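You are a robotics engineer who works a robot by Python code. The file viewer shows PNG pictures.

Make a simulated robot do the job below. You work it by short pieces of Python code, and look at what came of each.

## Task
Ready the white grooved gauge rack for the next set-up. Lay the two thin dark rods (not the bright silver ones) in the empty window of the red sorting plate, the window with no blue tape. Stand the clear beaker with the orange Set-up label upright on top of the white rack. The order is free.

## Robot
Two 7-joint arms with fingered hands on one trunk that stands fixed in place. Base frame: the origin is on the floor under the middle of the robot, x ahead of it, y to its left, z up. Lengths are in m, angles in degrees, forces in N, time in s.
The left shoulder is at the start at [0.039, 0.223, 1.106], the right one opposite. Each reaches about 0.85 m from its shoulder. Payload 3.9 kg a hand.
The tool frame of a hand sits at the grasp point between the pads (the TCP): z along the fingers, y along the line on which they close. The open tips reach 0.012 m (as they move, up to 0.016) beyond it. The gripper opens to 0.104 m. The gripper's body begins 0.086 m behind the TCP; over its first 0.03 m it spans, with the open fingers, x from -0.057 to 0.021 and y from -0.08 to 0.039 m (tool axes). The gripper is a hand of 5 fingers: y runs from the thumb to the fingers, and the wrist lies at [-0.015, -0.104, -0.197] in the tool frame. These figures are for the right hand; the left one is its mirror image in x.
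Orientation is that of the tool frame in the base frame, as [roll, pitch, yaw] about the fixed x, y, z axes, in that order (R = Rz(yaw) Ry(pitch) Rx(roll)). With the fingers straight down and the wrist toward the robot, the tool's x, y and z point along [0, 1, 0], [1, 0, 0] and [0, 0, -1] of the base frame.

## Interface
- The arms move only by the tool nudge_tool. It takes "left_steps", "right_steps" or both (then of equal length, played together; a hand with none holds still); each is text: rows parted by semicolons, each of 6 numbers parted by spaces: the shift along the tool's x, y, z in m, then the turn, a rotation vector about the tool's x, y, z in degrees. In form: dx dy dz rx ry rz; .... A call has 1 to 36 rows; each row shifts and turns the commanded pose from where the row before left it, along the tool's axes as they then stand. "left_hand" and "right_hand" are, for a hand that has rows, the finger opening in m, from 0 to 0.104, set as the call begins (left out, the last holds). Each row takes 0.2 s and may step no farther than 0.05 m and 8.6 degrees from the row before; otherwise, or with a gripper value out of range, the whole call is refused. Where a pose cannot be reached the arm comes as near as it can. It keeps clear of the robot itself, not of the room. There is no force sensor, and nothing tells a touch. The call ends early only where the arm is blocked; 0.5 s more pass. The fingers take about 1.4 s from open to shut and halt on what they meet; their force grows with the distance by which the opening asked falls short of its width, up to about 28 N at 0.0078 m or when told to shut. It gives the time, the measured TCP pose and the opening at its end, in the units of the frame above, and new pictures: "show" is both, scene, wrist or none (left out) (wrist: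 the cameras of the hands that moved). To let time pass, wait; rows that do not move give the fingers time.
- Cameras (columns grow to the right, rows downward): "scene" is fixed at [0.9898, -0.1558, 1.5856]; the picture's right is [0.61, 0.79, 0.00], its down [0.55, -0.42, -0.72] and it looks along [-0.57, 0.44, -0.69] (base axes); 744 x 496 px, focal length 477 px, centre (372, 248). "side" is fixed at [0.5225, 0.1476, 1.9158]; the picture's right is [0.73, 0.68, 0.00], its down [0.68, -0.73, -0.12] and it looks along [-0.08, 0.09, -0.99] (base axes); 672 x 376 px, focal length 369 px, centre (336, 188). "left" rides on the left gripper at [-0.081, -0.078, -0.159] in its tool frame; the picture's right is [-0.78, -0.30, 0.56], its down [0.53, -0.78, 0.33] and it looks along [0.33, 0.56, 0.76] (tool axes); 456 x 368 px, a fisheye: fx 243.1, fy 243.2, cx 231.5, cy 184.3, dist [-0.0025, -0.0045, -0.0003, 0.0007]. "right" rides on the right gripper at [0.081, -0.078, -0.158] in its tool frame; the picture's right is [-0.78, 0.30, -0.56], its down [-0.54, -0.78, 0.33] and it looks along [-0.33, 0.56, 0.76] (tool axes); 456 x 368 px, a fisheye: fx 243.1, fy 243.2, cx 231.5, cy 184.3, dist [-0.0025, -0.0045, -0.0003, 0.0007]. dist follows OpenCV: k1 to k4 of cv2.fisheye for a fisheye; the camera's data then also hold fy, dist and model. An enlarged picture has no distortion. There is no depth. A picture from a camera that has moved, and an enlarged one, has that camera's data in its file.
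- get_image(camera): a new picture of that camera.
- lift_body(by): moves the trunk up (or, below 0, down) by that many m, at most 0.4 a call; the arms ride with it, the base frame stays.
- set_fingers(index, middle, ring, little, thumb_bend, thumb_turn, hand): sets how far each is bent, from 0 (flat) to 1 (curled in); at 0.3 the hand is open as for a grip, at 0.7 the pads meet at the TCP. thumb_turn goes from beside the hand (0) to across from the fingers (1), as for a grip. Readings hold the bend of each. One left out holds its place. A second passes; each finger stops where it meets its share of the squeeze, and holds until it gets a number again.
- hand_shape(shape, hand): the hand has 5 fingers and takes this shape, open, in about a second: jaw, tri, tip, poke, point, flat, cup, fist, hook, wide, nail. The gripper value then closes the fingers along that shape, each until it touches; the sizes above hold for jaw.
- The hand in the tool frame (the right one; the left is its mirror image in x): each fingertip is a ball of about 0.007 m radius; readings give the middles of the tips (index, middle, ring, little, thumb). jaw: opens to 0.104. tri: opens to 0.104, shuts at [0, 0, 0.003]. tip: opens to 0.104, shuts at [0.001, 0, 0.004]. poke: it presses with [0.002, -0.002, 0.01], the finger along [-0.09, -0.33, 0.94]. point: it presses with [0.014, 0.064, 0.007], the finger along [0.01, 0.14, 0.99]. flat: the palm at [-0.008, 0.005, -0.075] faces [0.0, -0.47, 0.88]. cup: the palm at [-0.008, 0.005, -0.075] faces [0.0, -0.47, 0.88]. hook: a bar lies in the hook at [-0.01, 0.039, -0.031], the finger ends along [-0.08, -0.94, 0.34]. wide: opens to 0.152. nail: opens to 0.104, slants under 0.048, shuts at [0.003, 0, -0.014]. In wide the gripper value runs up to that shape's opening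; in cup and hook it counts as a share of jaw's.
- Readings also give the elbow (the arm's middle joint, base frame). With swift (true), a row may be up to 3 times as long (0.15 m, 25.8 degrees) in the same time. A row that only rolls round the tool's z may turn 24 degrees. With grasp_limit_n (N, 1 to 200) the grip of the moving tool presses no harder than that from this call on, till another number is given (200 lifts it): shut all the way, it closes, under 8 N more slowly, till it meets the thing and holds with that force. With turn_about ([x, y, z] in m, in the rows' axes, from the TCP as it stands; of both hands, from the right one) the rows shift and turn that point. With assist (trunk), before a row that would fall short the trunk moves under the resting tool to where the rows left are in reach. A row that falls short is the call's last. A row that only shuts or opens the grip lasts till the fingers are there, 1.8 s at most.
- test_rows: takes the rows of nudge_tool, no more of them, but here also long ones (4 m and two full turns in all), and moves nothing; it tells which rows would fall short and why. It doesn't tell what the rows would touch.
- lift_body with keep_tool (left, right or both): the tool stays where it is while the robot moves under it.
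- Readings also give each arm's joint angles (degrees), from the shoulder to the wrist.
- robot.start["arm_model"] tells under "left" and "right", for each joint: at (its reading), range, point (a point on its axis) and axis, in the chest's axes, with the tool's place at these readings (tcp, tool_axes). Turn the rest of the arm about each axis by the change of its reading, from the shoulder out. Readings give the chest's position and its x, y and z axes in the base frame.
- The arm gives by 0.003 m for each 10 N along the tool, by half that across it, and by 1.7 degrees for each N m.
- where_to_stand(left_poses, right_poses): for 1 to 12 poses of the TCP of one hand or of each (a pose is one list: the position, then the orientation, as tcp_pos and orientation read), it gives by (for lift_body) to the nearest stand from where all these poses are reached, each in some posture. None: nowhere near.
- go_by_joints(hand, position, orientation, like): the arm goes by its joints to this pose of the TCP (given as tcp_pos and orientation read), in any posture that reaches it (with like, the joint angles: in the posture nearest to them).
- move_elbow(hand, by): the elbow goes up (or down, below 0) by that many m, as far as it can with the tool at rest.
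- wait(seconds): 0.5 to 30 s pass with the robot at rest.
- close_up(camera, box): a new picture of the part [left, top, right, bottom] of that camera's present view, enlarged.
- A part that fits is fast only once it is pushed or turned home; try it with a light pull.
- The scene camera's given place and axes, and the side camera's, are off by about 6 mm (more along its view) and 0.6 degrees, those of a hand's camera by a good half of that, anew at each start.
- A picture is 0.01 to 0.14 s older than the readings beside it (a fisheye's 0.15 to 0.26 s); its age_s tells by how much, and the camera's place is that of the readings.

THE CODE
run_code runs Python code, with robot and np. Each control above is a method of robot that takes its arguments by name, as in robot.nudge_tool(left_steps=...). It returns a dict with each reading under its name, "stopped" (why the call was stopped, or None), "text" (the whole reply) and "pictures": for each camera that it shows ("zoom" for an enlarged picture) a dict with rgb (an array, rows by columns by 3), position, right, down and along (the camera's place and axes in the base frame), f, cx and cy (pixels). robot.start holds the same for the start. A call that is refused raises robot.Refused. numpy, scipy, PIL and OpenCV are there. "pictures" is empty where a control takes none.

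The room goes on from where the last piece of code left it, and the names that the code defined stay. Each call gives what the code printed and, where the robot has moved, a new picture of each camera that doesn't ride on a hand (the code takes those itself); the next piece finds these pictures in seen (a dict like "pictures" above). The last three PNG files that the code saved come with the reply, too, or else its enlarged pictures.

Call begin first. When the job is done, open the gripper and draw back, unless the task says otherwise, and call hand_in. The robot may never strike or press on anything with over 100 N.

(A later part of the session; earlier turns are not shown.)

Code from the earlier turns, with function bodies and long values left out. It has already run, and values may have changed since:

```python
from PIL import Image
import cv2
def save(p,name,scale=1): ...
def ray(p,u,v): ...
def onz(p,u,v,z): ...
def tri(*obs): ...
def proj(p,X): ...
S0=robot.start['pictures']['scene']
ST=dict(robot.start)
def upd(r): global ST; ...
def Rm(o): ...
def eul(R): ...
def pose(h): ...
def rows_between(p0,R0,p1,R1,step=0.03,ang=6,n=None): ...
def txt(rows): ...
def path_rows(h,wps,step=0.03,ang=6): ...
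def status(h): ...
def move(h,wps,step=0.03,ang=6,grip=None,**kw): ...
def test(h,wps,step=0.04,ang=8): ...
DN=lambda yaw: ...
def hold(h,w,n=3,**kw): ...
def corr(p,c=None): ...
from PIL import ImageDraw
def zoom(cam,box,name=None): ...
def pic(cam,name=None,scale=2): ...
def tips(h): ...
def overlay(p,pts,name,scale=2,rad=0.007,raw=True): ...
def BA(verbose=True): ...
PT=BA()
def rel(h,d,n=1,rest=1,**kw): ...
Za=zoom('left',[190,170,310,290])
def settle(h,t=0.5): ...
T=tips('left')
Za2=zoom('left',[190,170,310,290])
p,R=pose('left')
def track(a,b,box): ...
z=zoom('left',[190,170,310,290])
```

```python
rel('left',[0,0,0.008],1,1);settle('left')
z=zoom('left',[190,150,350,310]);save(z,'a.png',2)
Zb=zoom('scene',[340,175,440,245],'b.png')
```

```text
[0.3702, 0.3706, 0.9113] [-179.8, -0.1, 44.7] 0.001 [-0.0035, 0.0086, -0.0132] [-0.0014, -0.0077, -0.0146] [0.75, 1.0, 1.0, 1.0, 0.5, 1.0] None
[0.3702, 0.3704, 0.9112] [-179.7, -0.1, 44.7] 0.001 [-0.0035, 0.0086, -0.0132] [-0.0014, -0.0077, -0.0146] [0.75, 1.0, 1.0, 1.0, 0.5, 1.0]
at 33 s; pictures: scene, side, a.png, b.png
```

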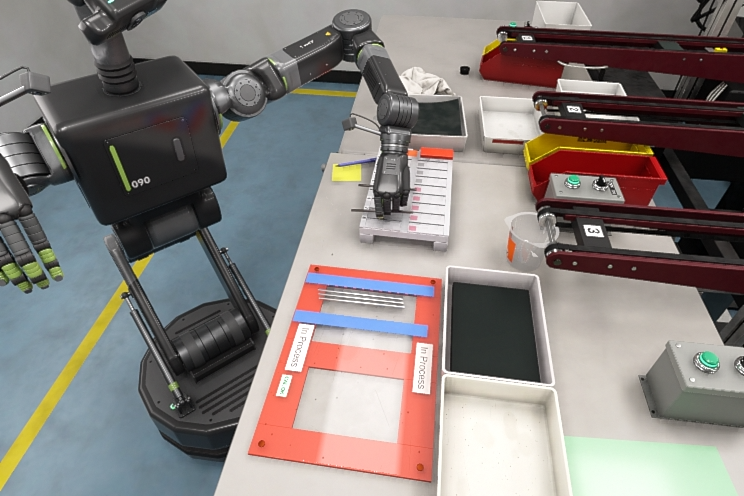

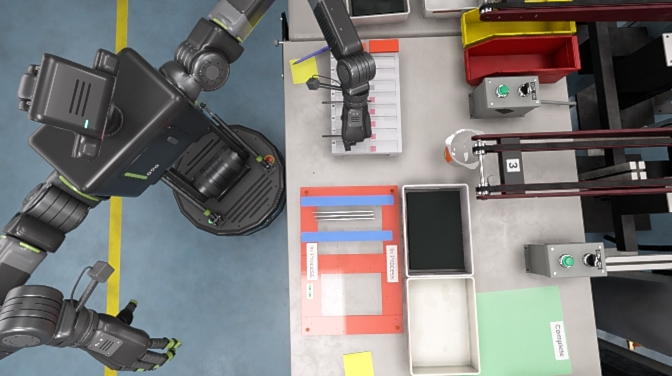

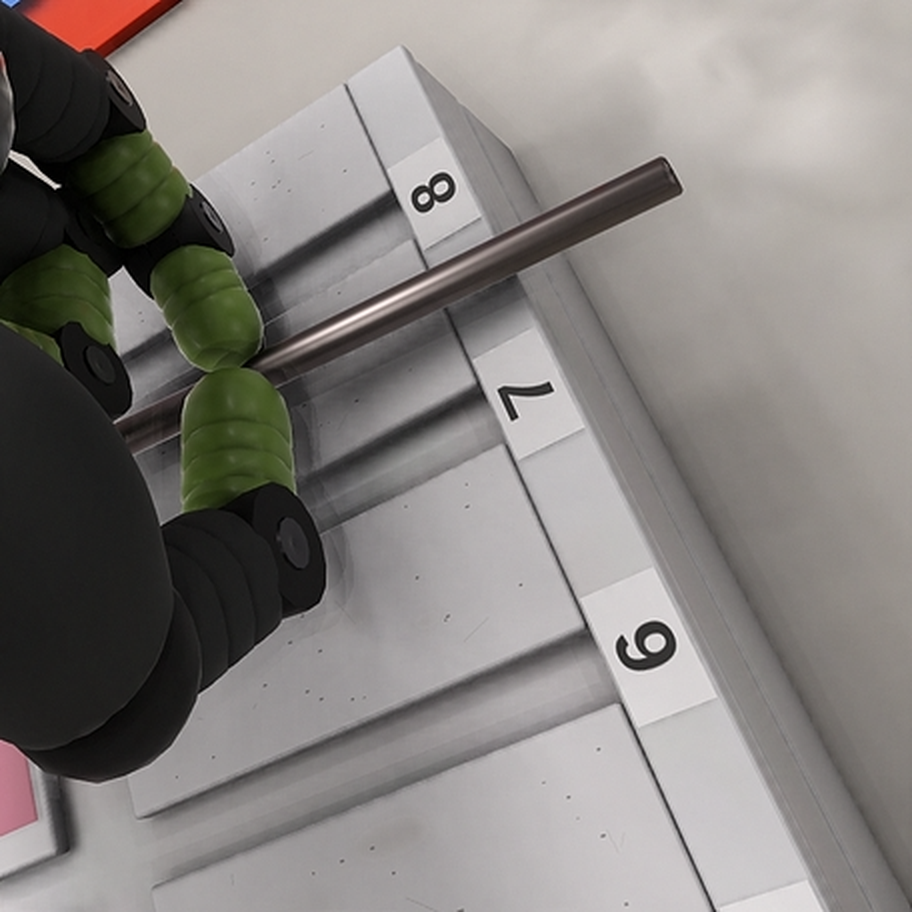

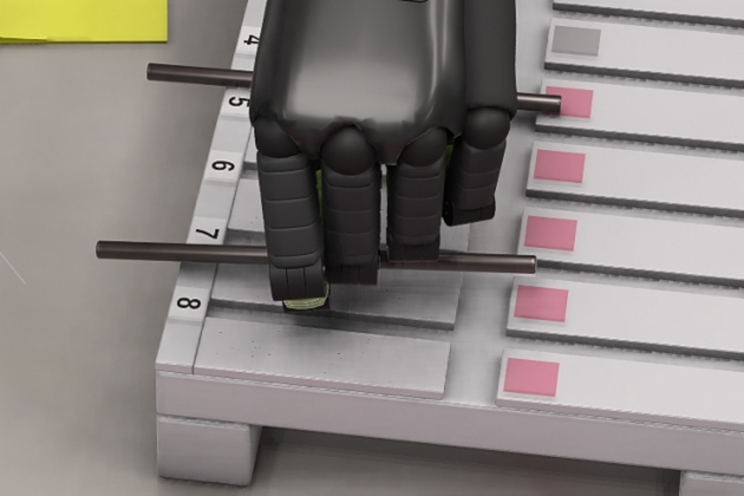

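```python
zprev=z
rel('left',[0,0,0.024],3,1);settle('left')
z=zoom('left',[190,150,350,310]);save(z,'a.png',2)
Zb=zoom('scene',[340,175,440,245],'b.png')
Zc=zoom('side',[310,105,400,165],'c.png')
```

```text
[0.3691, 0.3689, 0.9349] [-179.7, -0.1, 44.7] 0.001 [-0.0035, 0.0086, -0.0132] [-0.0014, -0.0077, -0.0146] [0.75, 1.0, 1.0, 1.0, 0.5, 1.0] None
[0.369, 0.3688, 0.9348] [-179.7, -0.1, 44.7] 0.001 [-0.0035, 0.0086, -0.0132] [-0.0014, -0.0077, -0.0146] [0.75, 1.0, 1.0, 1.0, 0.5, 1.0]
at 34 s; pictures: scene, side, a.png, b.png, c.png
```

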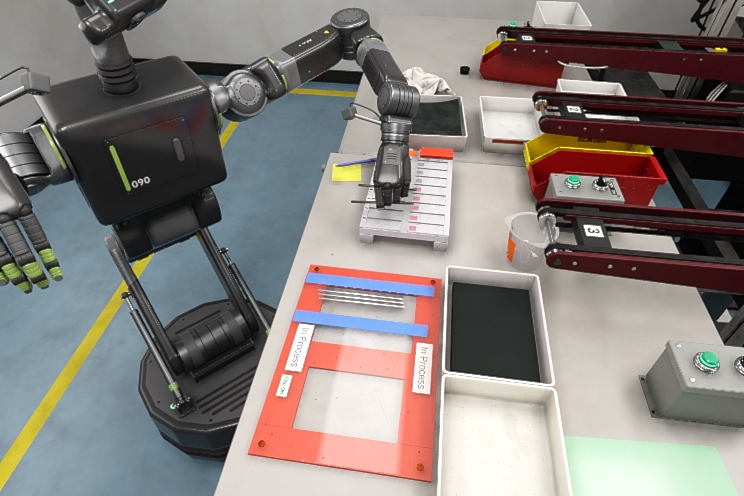

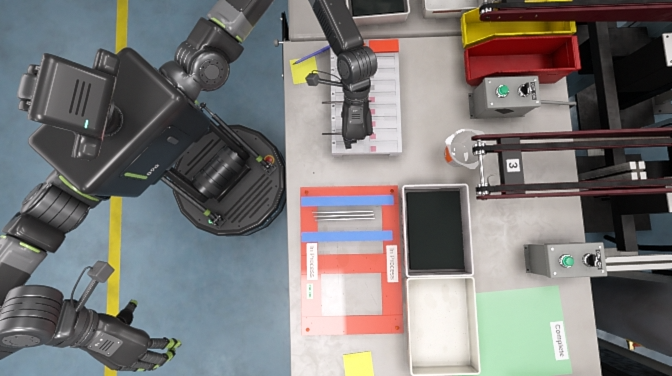

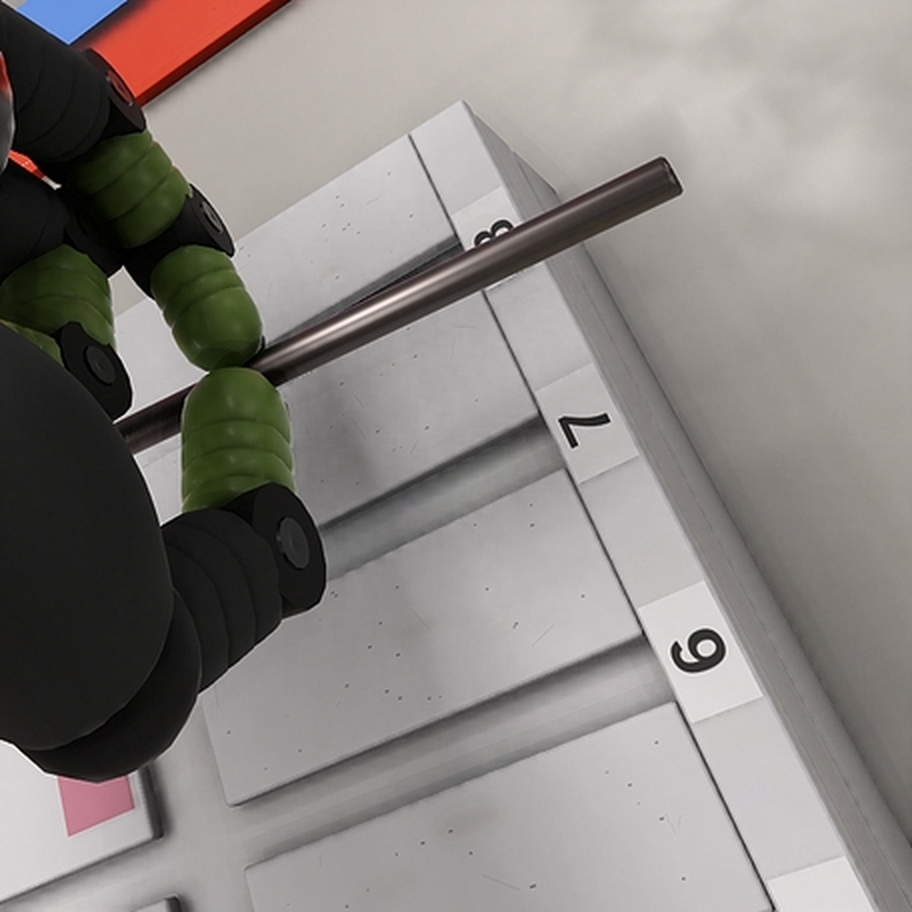

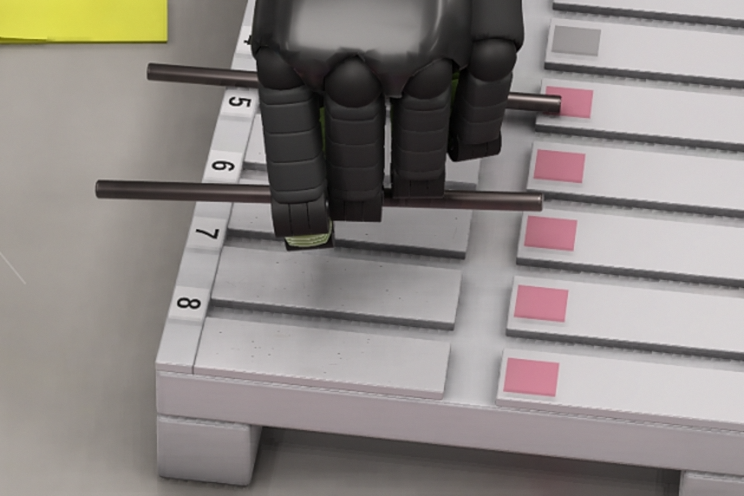

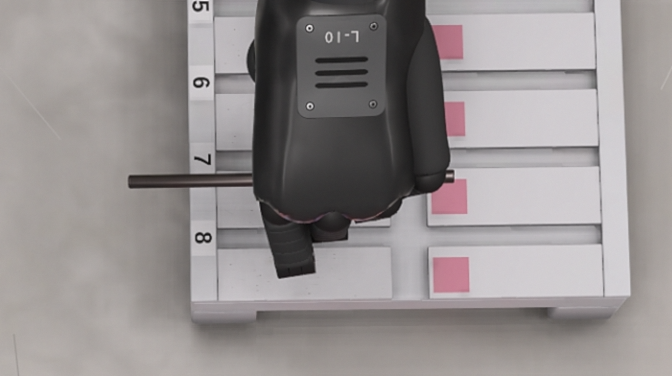

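```python
def ctri(*obs): return tri(*[(corr(p),u,v) for p,u,v in obs])
eo=ctri((Zb,97,189),(Zc,129,182),(z,671/2,175/2));ei=ctri((Zb,541,202),(Zc,454,176));print(eo,ei)
p,R=pose('left');eo_t=R.T@(eo[0]-p);ei_t=R.T@(ei[0]-p);print(eo_t,ei_t)
def onplane(pc,u,v,P,n):
    o,d=ray(corr(pc),u,v);return o+d*((P-o)@n)/(d@n)
for u,v in[(210,215),(290,545)]:
    print(R.T@(onplane(z,u/2,v/2,p-0.012*R[:,0],R[:,0])-p))
WC=(PT['TL']+PT['TR']+PT['BR']+PT['BL'])/4;wu=(PT['TR']-PT['TL']+PT['BR']-PT['BL']);wu[2]=0;wu/=np.linalg.norm(wu);wv=np.array([wu[1],-wu[0],0]);yawW=np.degrees(np.arctan2(wu[1],wu[0]));print(WC,yawW)
zh=z
t=WC+0.02*wv+0.003*wu
test('left',[([0.40,0.335,0.945],None),([t[0],t[1],0.92],DN(yawW)),([t[0],t[1],0.85],None)])
move('left',[([0.40,0.335,0.945],None),([t[0],t[1],0.92],DN(yawW))],step=0.013)
settle('left')
z=zoom('left',[190,150,350,310]);save(z,'a.png',2)
Zb=zoom('scene',[260,310,440,470],'b.png')
Zc=zoom('side',[295,240,415,340],'c.png')
```

```text
(array([0.3171, 0.3208, 0.9382]), [0.0003, 0.0006, 0.0004]) (array([0.4199, 0.4146, 0.9519]), [0.0003, 0.0003])
[-0.0706474  -0.00240623 -0.00351076] [ 0.06842491  0.00315922 -0.01699738]
[-0.012       0.02176892 -0.02372201]
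[-0.012      -0.03245169 -0.03406453]
[0.67107395 0.05657842 0.86144283] 43.362232666911616
15 every row is in reach
left fingertips at the last pose, as now bent (base frame): [[0.691, 0.036, 0.866], [0.692, 0.053, 0.91], [0.702, 0.067, 0.917], [0.71, 0.076, 0.922], [0.681, 0.049, 0.868]]
left [0.6901, 0.0453, 0.9228] [179.9, -0.3, 43.6] w 0.0 J [82.3, 7.9, -47.6, 47.2, 62.3, -72.3, -18.7] elb [0.3609, 0.2514, 1.0422] stop None t 42.8
[0.6901, 0.0454, 0.9226] [180.0, -0.3, 43.6] 0.0 [-0.0042, 0.006, -0.0154] [-0.0028, -0.0052, -0.0159] [0.76, 1.0, 1.0, 1.0, 0.99, 1.0]
at 43 s; pictures: scene, side, a.png, b.png, c.png
```

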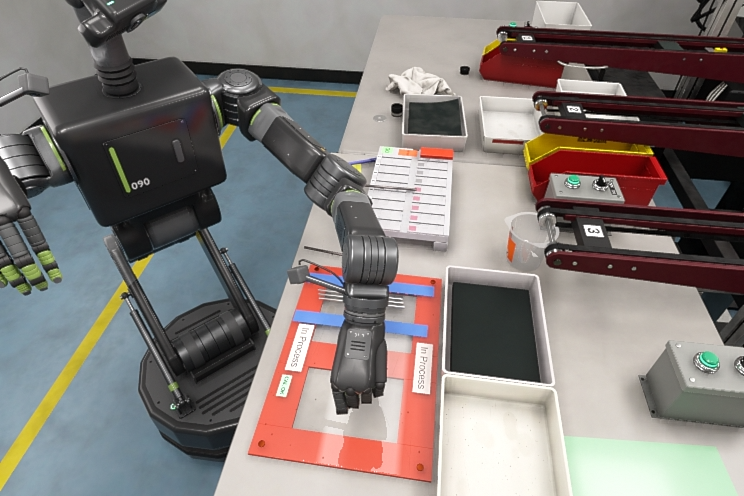

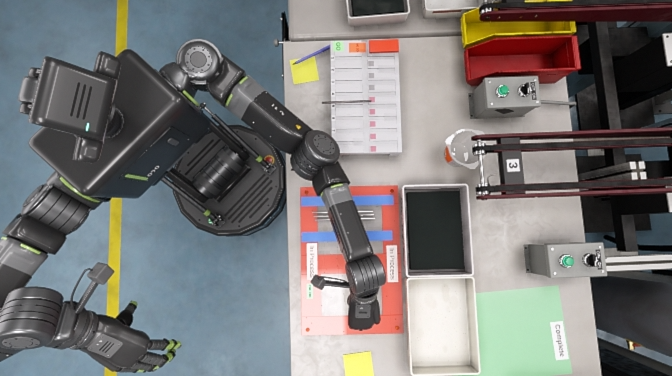

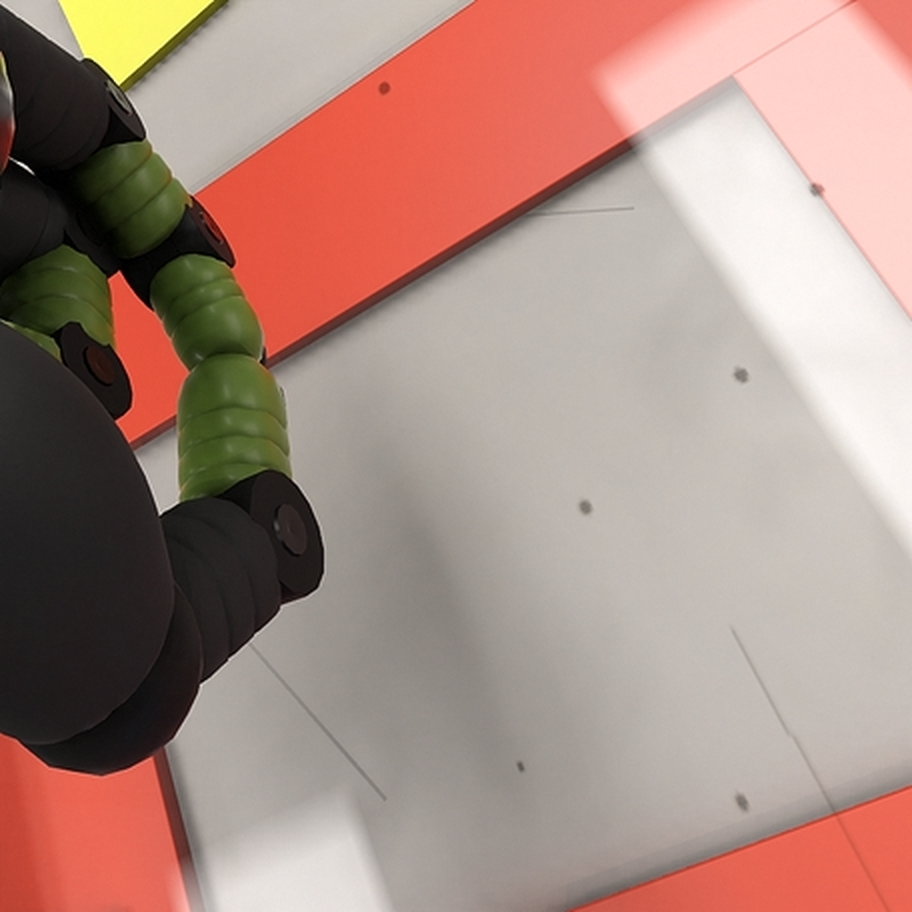

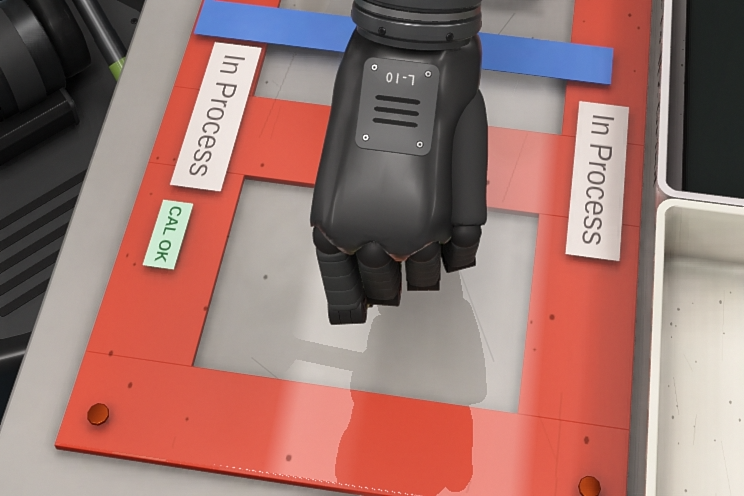

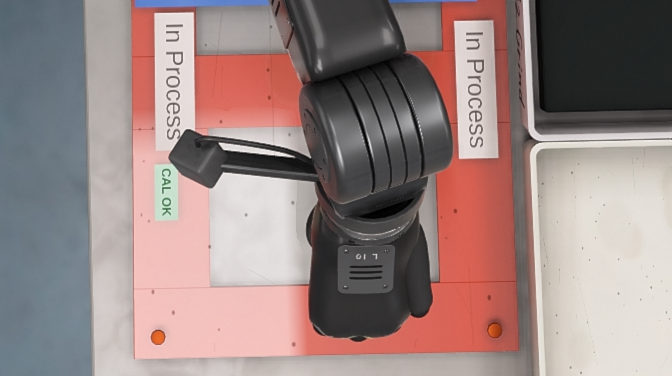

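```python
move('left',[([0.66,0.07,1.0],None),([0.40,0.36,1.03],DN(44))],step=0.03)
settle('left')
z=zoom('left',[200,60,420,300]);save(z,'a.png',2)
Zb=zoom('scene',[280,200,400,290],'b.png')
Zc=zoom('side',[270,130,390,210],'c.png')
```

```text
left [0.3967, 0.3606, 1.0265] [179.6, 0.3, 43.7] w 0.0 J [45.7, 79.7, -10.4, 111.1, 105.2, -85.0, -16.9] elb [0.0973, 0.5493, 1.0689] stop None t 48.0
[0.3966, 0.3605, 1.0267] [179.6, 0.2, 43.7] 0.0 [-0.0042, 0.006, -0.0154] [-0.0028, -0.0052, -0.0159] [0.76, 1.0, 1.0, 1.0, 0.99, 1.0]
at 49 s; pictures: scene, side, a.png, b.png, c.png
```

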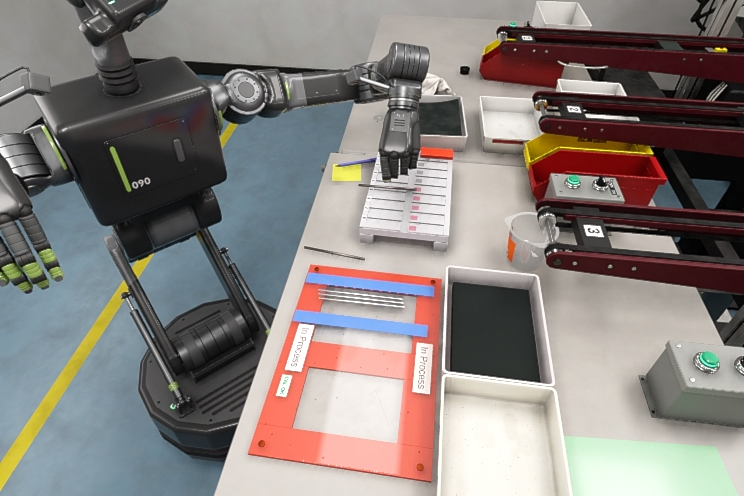

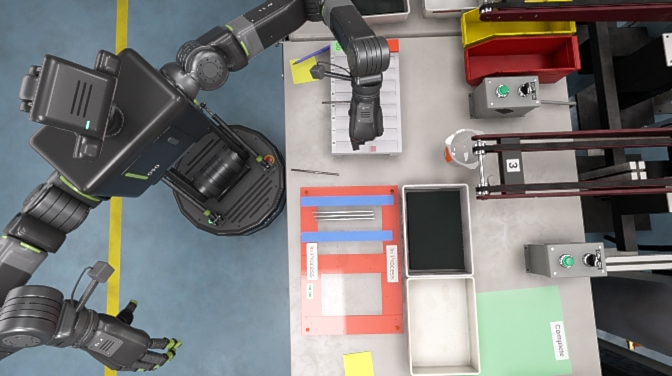

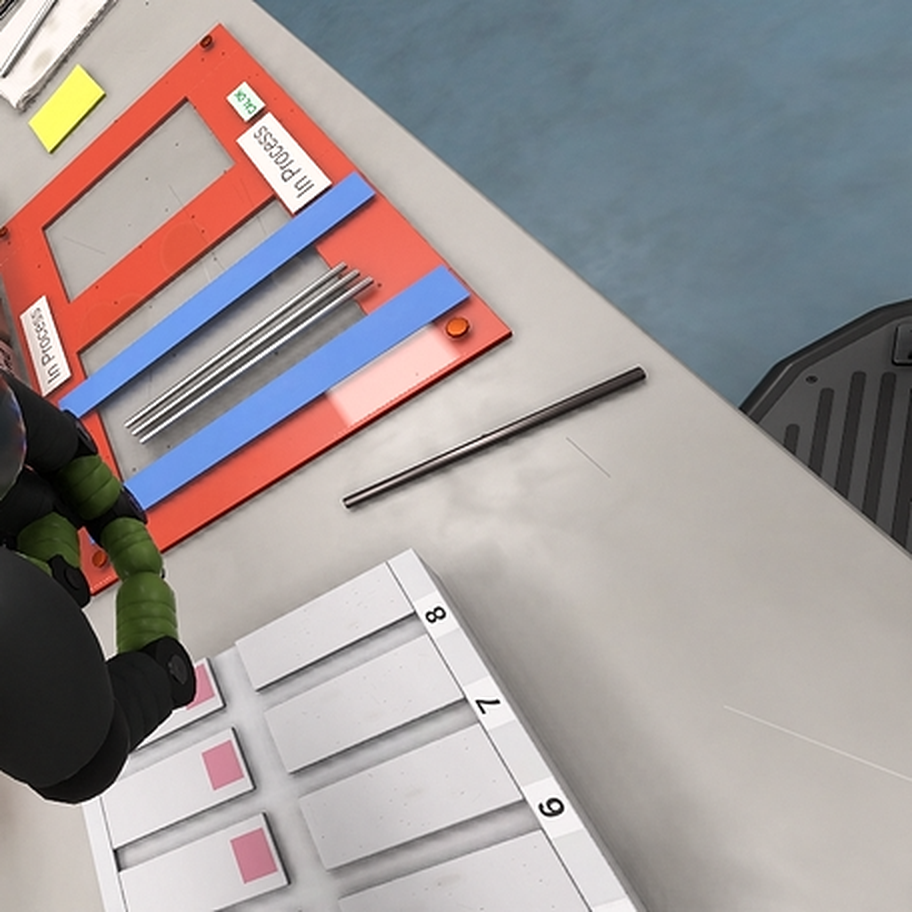

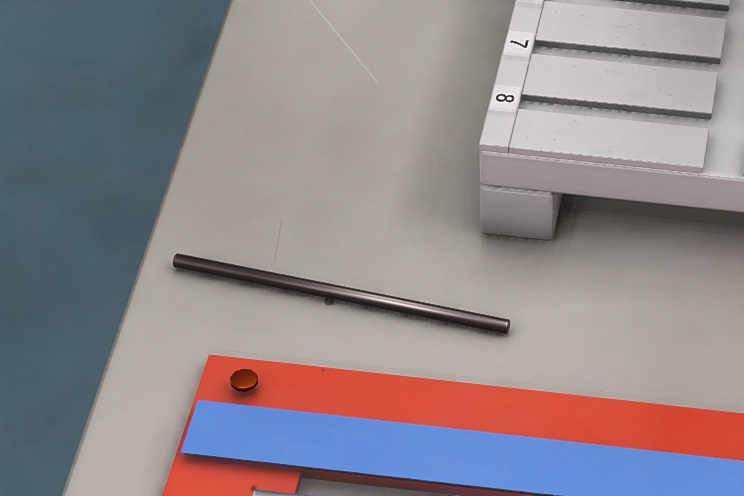

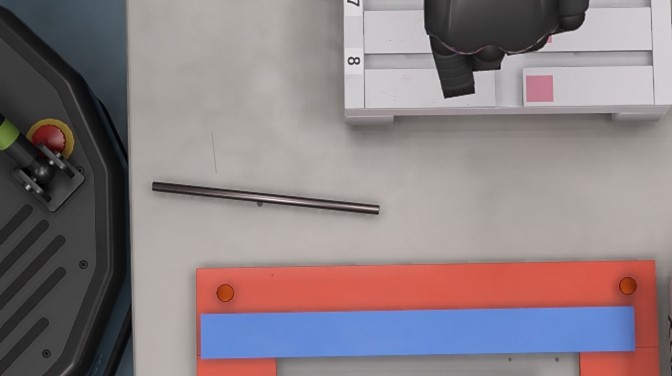

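```python
Bo=ctri((Zb,175,261),(Zc,153,186),(z,643/2,373/2));Bi=ctri((Zb,508,326),(Zc,379,210),(z,346/2,503/2));print(Bo,Bi)
Bo,Bi=Bo[0],Bi[0]
P=np.array([0.55,0.15,1.2]);x=P-corr(S0)['position'];x/=np.linalg.norm(x);y=np.cross([0,0,-1],x);y/=np.linalg.norm(y);Rv=np.array([x,y,np.cross(x,y)]).T;print(eul(Rv))
test('left',[([0.48,0.28,1.15],DN(90)),(P,Rv)])
```

```text
(array([0.3074, 0.1969, 0.8626]), [0.0008, 0.0007, 0.0008]) (array([0.4198, 0.2799, 0.864 ]), [0.0005, 0.0007, 0.0006])
[180.          35.92816972 145.33692611]
15 every row is in reach
left fingertips at the last pose, as now bent (base frame): [[0.551, 0.158, 1.214], [0.517, 0.17, 1.241], [0.502, 0.178, 1.237], [0.491, 0.185, 1.234], [0.543, 0.149, 1.215]]
at 49 s; pictures: scene, side
```

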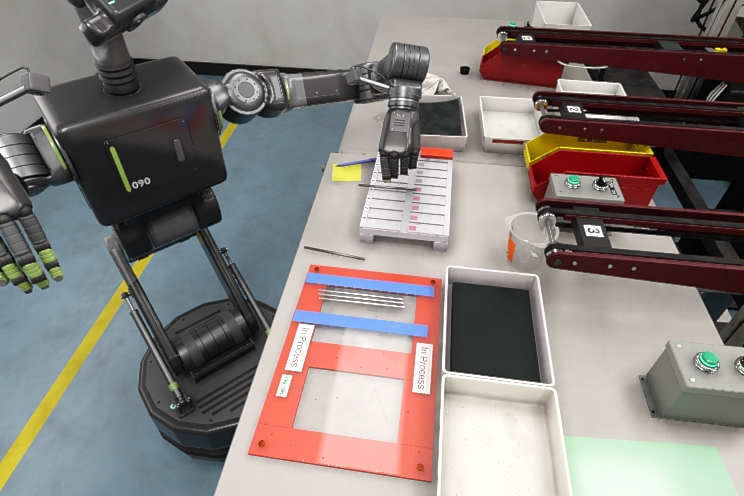

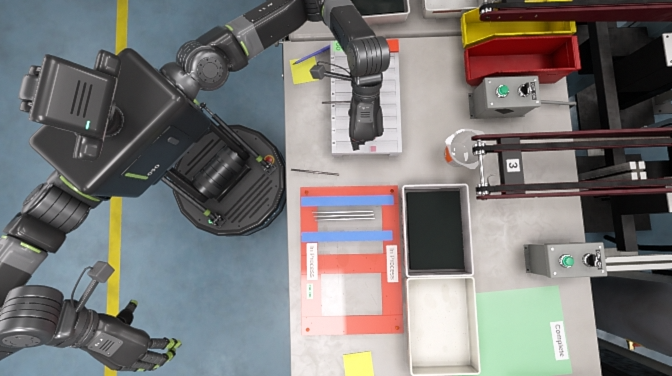

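```python
move('left',[([0.48,0.28,1.15],DN(90)),(P,Rv)],step=0.03,ang=7)
ims=[]
def sidelook(label):
    robot.wait(seconds=0.5);upd(robot.wait(seconds=0.5))
    p,R=pose('left');c=proj(corr(S0),p-0.02*R[:,2]);
    zz=zoom('scene',[int(c[0]-45),int(c[1]-30),int(c[0]+45),int(c[1]+30)])
    im=Image.fromarray(np.clip((zz['rgb']/255.)**0.6*255,0,255).astype(np.uint8));d=ImageDraw.Draw(im);q=corr(zz)
    for X in tips('left')[[0,4]]:
        u,v=proj(q,X);r=0.007*q['f']/((X-q['position'])@q['along']);d.ellipse([u-r,v-r,u+r,v+r],outline='red')
    for zt in(0,-0.005):
        d.line([tuple(proj(q,p+R@[-0.003,-0.05,zt])),tuple(proj(q,p+R@[-0.003,0.05,zt]))],fill='yellow')
    d.text((5,5),label+str(ST['left_fingertips'][0])+str(ST['left_fingertips'][4]),fill='cyan');ims.append(im)
sidelook('shut')
hold('left',0.017,2);sidelook('17')
hold('left',0.008,2);sidelook('8')
hold('left',0.003,2);sidelook('3')
W=Image.new('RGB',(744*2,496*2))
for i,im in enumerate(ims): W.paste(im,((i%2)*744,(i//2)*496))
W.save('a.png')
```

```text
left [0.5518, 0.1496, 1.2013] [179.7, 36.0, 145.5] w 0.0 J [122.8, 35.1, -78.3, 100.0, 66.1, -103.9, 123.7] elb [0.2882, 0.3934, 1.2329] stop None t 53.1
left [0.5518, 0.1496, 1.2012] [179.7, 36.0, 145.5] w 0.0162 J [122.8, 35.1, -78.3, 100.0, 66.1, -103.9, 123.7] elb [0.2882, 0.3934, 1.2329] stop None t 55.4
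[[-0.0028, 0.0153, -0.0129], [0.0088, -0.0035, -0.0479], [0.0248, -0.0076, -0.0562], [0.0359, -0.0078, -0.0622], [-0.0027, -0.0164, -0.0147]] [0.73, 0.93, 0.95, 0.96, 0.5, 1.0]
left [0.5518, 0.1496, 1.2012] [179.7, 36.0, 145.5] w 0.0085 J [122.8, 35.1, -78.3, 100.0, 66.1, -103.9, 123.7] elb [0.2882, 0.3934, 1.2329] stop None t 57.9
[[-0.0031, 0.0111, -0.0128], [0.0096, -0.0042, -0.0463], [0.0257, -0.0073, -0.0553], [0.0368, -0.0081, -0.0611], [-0.0033, -0.0122, -0.0148]] [0.74, 0.93, 0.95, 0.96, 0.5, 1.0]
left [0.5518, 0.1496, 1.2012] [179.7, 36.0, 145.5] w 0.0039 J [122.8, 35.1, -78.3, 100.0, 66.1, -103.9, 123.7] elb [0.2882, 0.3934, 1.2329] stop None t 60.0
[[-0.004, 0.0091, -0.0143], [0.0094, -0.0039, -0.0475], [0.0257, -0.0073, -0.0553], [0.0356, -0.0076, -0.0618], [-0.0033, -0.0102, -0.0151]] [0.75, 0.93, 0.95, 0.96, 0.5, 1.0]
at 61 s; pictures: scene, side, a.png
```

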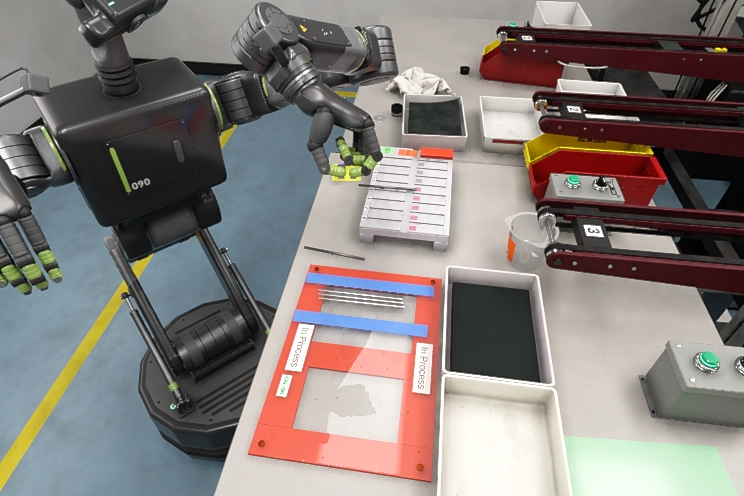

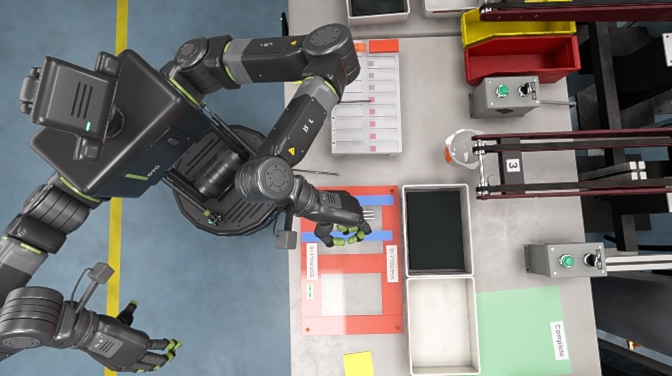

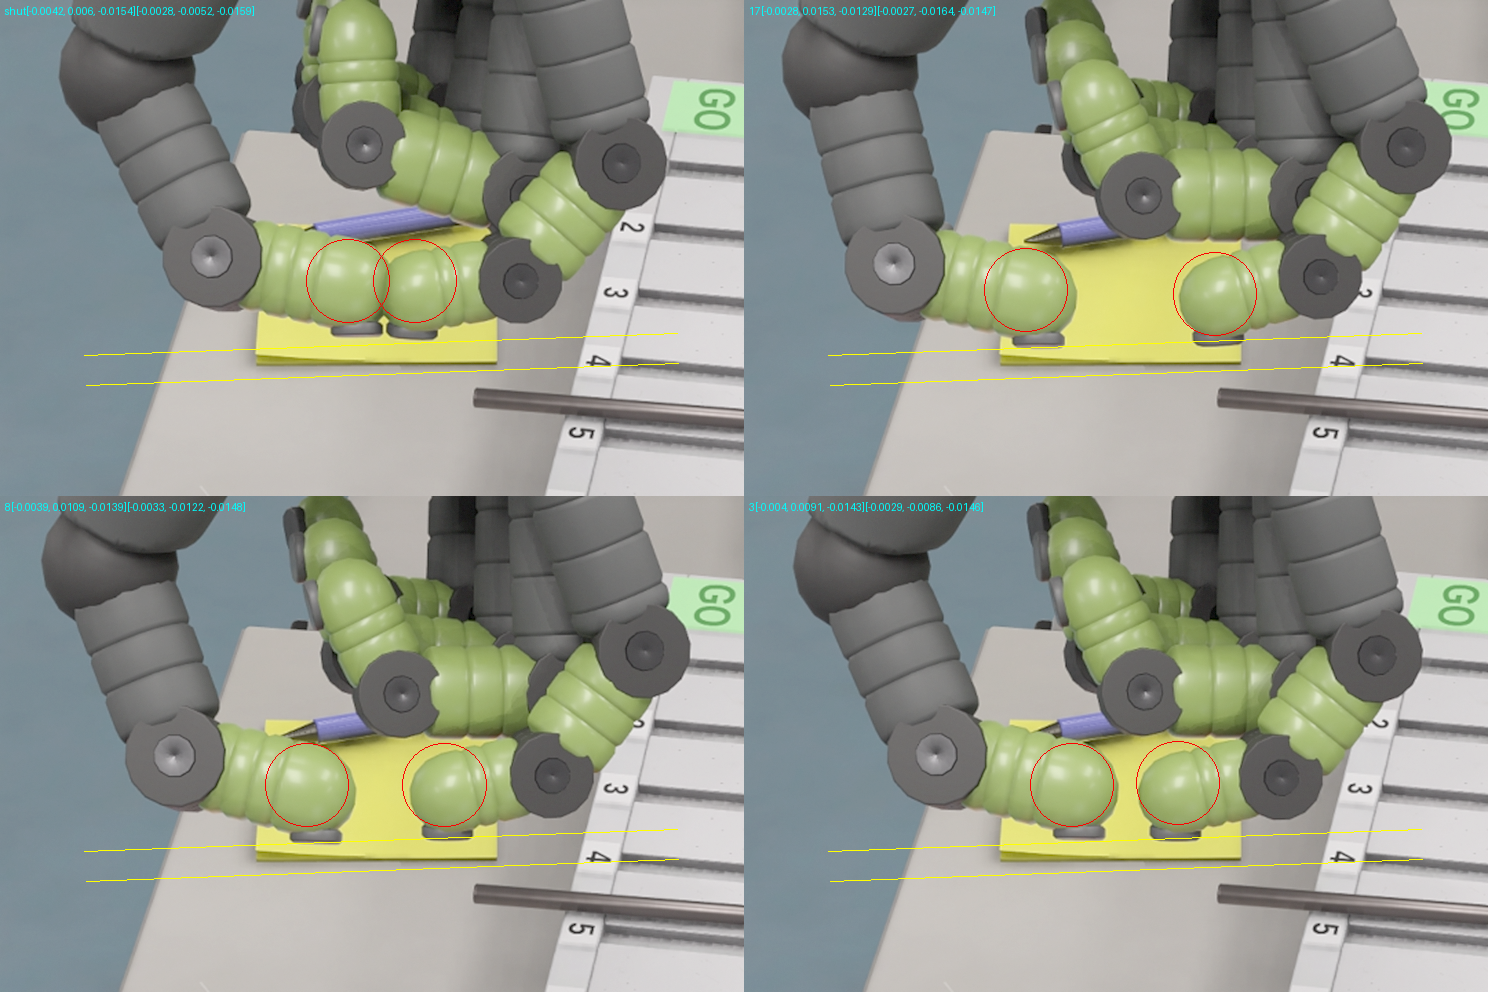

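```python
print(track(zprev,zh,(290,70,350,110)))
ims=[]
upd(robot.hand_shape(shape='tri',hand='left'))
hold('left',0.017,2);sidelook('tri17')
hold('left',0.004,2);sidelook('tri4');print(ST['left_fingertips'])
zt=zoom('left',[190,170,310,290]);save(zt,'b.png',2)
upd(robot.hand_shape(shape='tip',hand='left'))
hold('left',0.017,2);sidelook('tip17')
hold('left',0.004,2);sidelook('tip4')
W=Image.new('RGB',(744*2,496*2))
for i,im in enumerate(ims): W.paste(im,((i%2)*744,(i//2)*496))
W.save('a.png')
```

```text
[0.06 0.03 0.99]
left [0.5518, 0.1496, 1.2012] [179.7, 36.0, 145.5] w 0.0182 J [122.8, 35.1, -78.3, 100.0, 66.1, -103.9, 123.7] elb [0.2882, 0.3934, 1.2329] stop None t 64.0
[[-0.0088, 0.0153, 0.0039], [0.0096, 0.0141, 0.0036], [0.025, -0.0078, -0.0553], [0.0356, -0.0076, -0.0618], [0.0, -0.0164, 0.0037]] [0.64, 0.64, 0.95, 0.96, 0.63, 1.0]
left [0.5518, 0.1496, 1.2012] [179.7, 36.0, 145.5] w 0.0048 J [122.8, 35.1, -78.3, 100.0, 66.1, -103.9, 123.7] elb [0.2882, 0.3934, 1.2329] stop None t 66.6
[[-0.0091, 0.0097, 0.0041], [0.0092, 0.0089, 0.004], [0.0248, -0.007, -0.0553], [0.0378, -0.0078, -0.0622], [0.0, -0.0095, 0.0021]] [0.69, 0.69, 0.95, 0.96, 0.68, 1.0]
[[-0.0091, 0.0097, 0.0041], [0.0092, 0.0089, 0.004], [0.0249, -0.007, -0.055], [0.0378, -0.0078, -0.0622], [-0.0003, -0.01, 0.0033]]
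left [0.5518, 0.1496, 1.2012] [179.7, 36.0, 145.5] w 0.0189 J [122.8, 35.1, -78.3, 100.0, 66.1, -103.9, 123.7] elb [0.2882, 0.3934, 1.2329] stop None t 70.8
[[-0.0008, 0.0145, 0.0035], [0.0086, -0.0034, -0.0471], [0.0249, -0.007, -0.055], [0.0364, -0.0078, -0.0618], [-0.0005, -0.0151, 0.0032]] [0.64, 0.93, 0.95, 0.97, 0.63, 1.0]
left [0.5518, 0.1496, 1.2012] [179.7, 36.0, 145.5] w 0.0036 J [122.8, 35.1, -78.3, 100.0, 66.1, -103.9, 123.7] elb [0.2882, 0.3934, 1.2329] stop None t 73.5
[[-0.0008, 0.0079, 0.0045], [0.0096, -0.0039, -0.0483], [0.0249, -0.007, -0.055], [0.0364, -0.0078, -0.0618], [0.0001, -0.0093, 0.0024]] [0.68, 0.93, 0.95, 0.96, 0.68, 1.0]
at 75 s; pictures: scene, side, b.png, a.png
```

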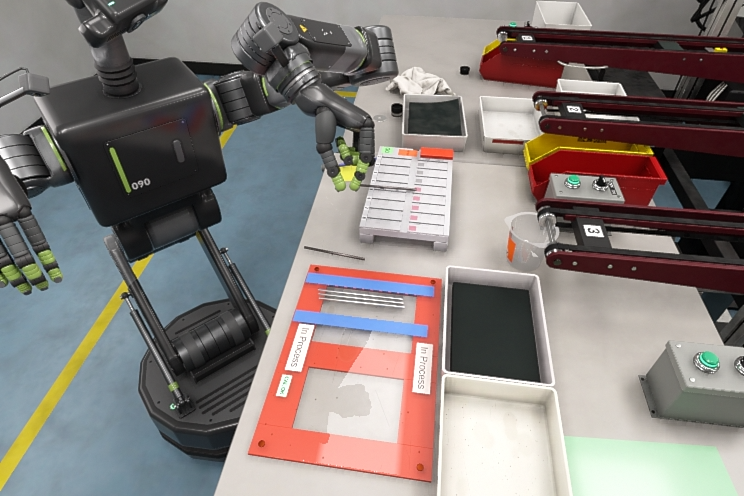

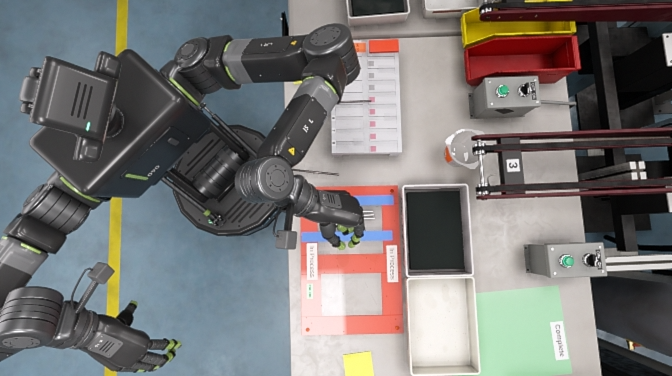

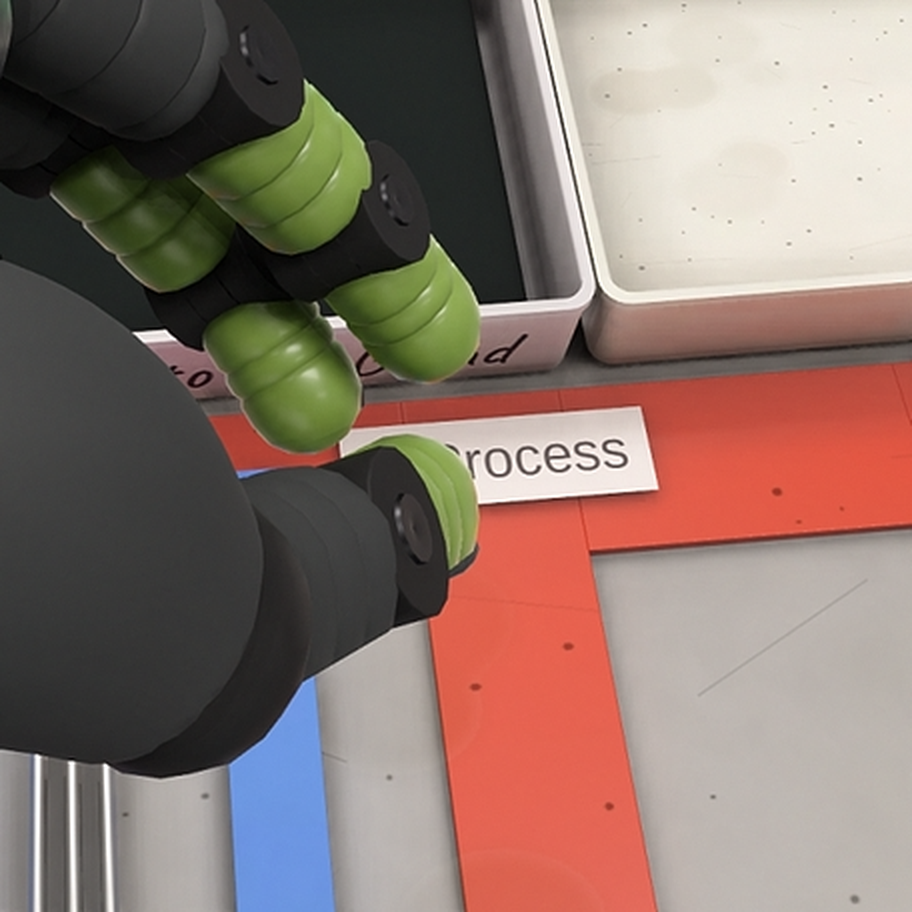

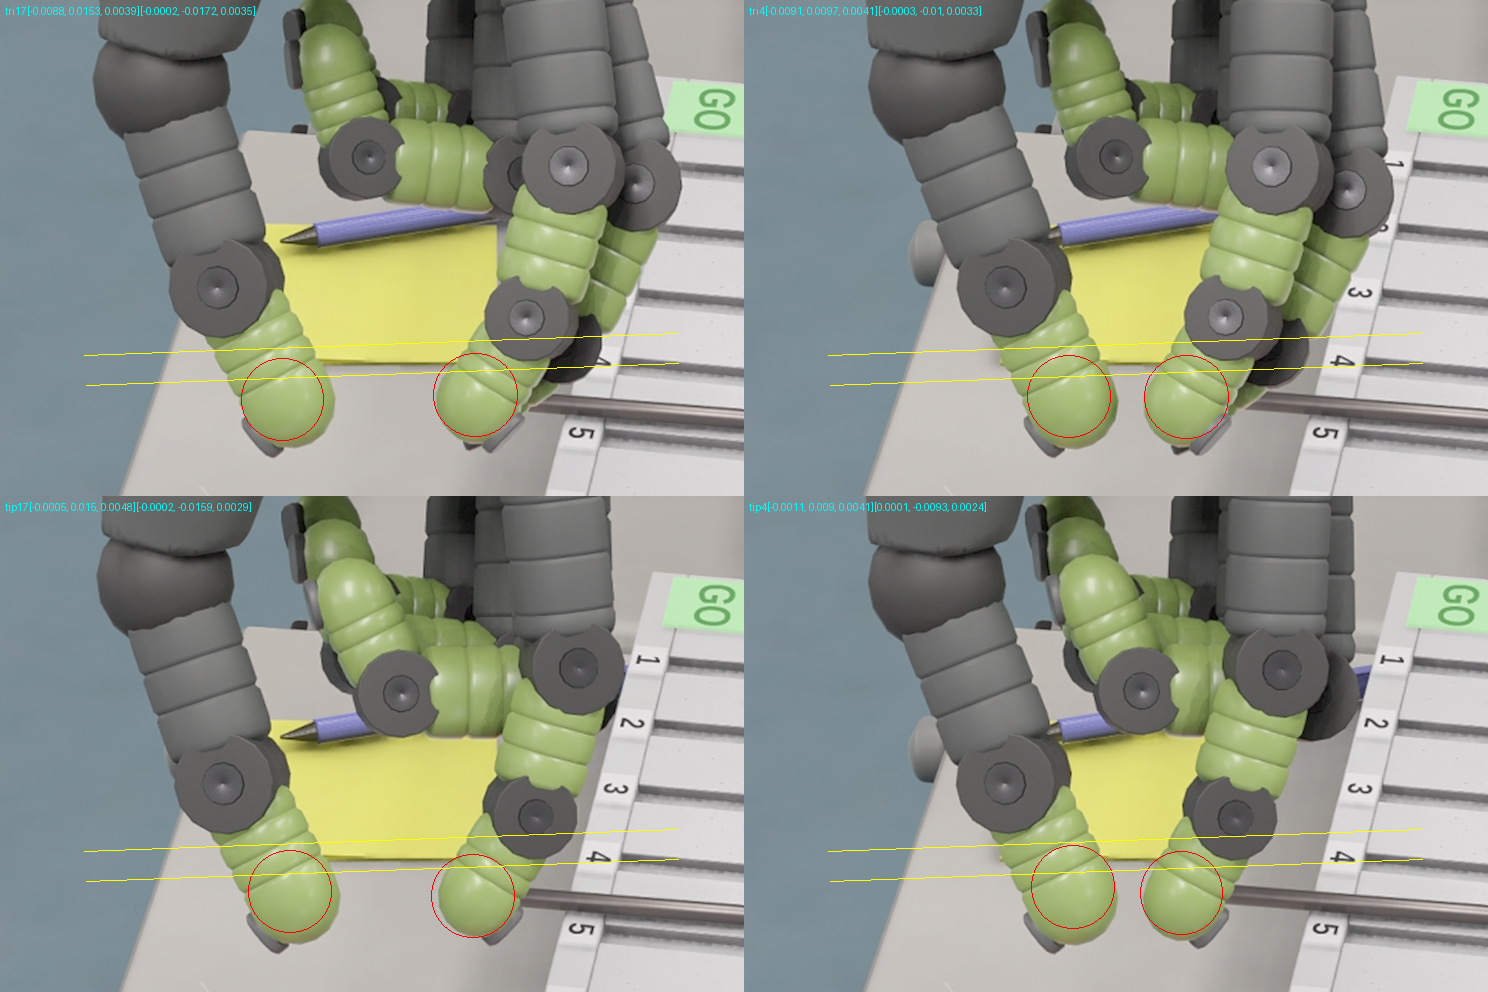

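```python
upd(robot.hand_shape(shape='nail',hand='left'))
cB=(Bo+Bi)/2;dB=(Bi-Bo);dB[2]=0;dB/=np.linalg.norm(dB);yawB=np.degrees(np.arctan2(dB[1],dB[0]));gB=cB+0.003*dB;print(cB,yawB)
move('left',[([0.48,0.28,1.15],DN(90)),([gB[0],gB[1],1.0],DN(yawB))],step=0.03,ang=7,grip=0.017)
test('left',[([gB[0],gB[1],0.85],DN(yawB))],step=0.02)
move('left',[([gB[0],gB[1],0.89],DN(yawB))],step=0.015)
settle('left')
z=zoom('left',[190,150,350,310]);overlay(z,[Bo,Bi,cB],'a.png',rad=0.003,raw=False)
Zb=zoom('scene',[280,200,400,290],'b.png')
```

```text
[0.3636 0.2384 0.8633] 36.44342677377919
left [0.3642, 0.2423, 1.0001] [-179.9, 0.3, 36.1] w 0.0171 J [98.3, 80.5, -73.5, 128.3, 105.5, -67.8, -4.5] elb [0.1131, 0.5403, 1.1192] stop None t 80.2
8 every row is in reach
left fingertips at the last pose, as now bent (base frame): [[0.376, 0.225, 0.863], [0.373, 0.248, 0.896], [0.384, 0.26, 0.904], [0.393, 0.267, 0.911], [0.357, 0.251, 0.864]]
left [0.3682, 0.2391, 0.8907] [-179.7, 0.1, 36.3] w 0.0171 J [83.7, 81.9, -81.6, 130.4, 90.5, -52.0, -6.7] elb [0.1023, 0.549, 1.0968] stop None t 82.1
[0.3684, 0.2393, 0.891] [-179.7, -0.1, 36.4] 0.0171 [-0.0037, 0.016, -0.014] [-0.0014, -0.0161, -0.0148] [0.72, 0.93, 0.95, 0.96, 0.5, 1.0]
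at 83 s; pictures: scene, side, a.png, b.png
```

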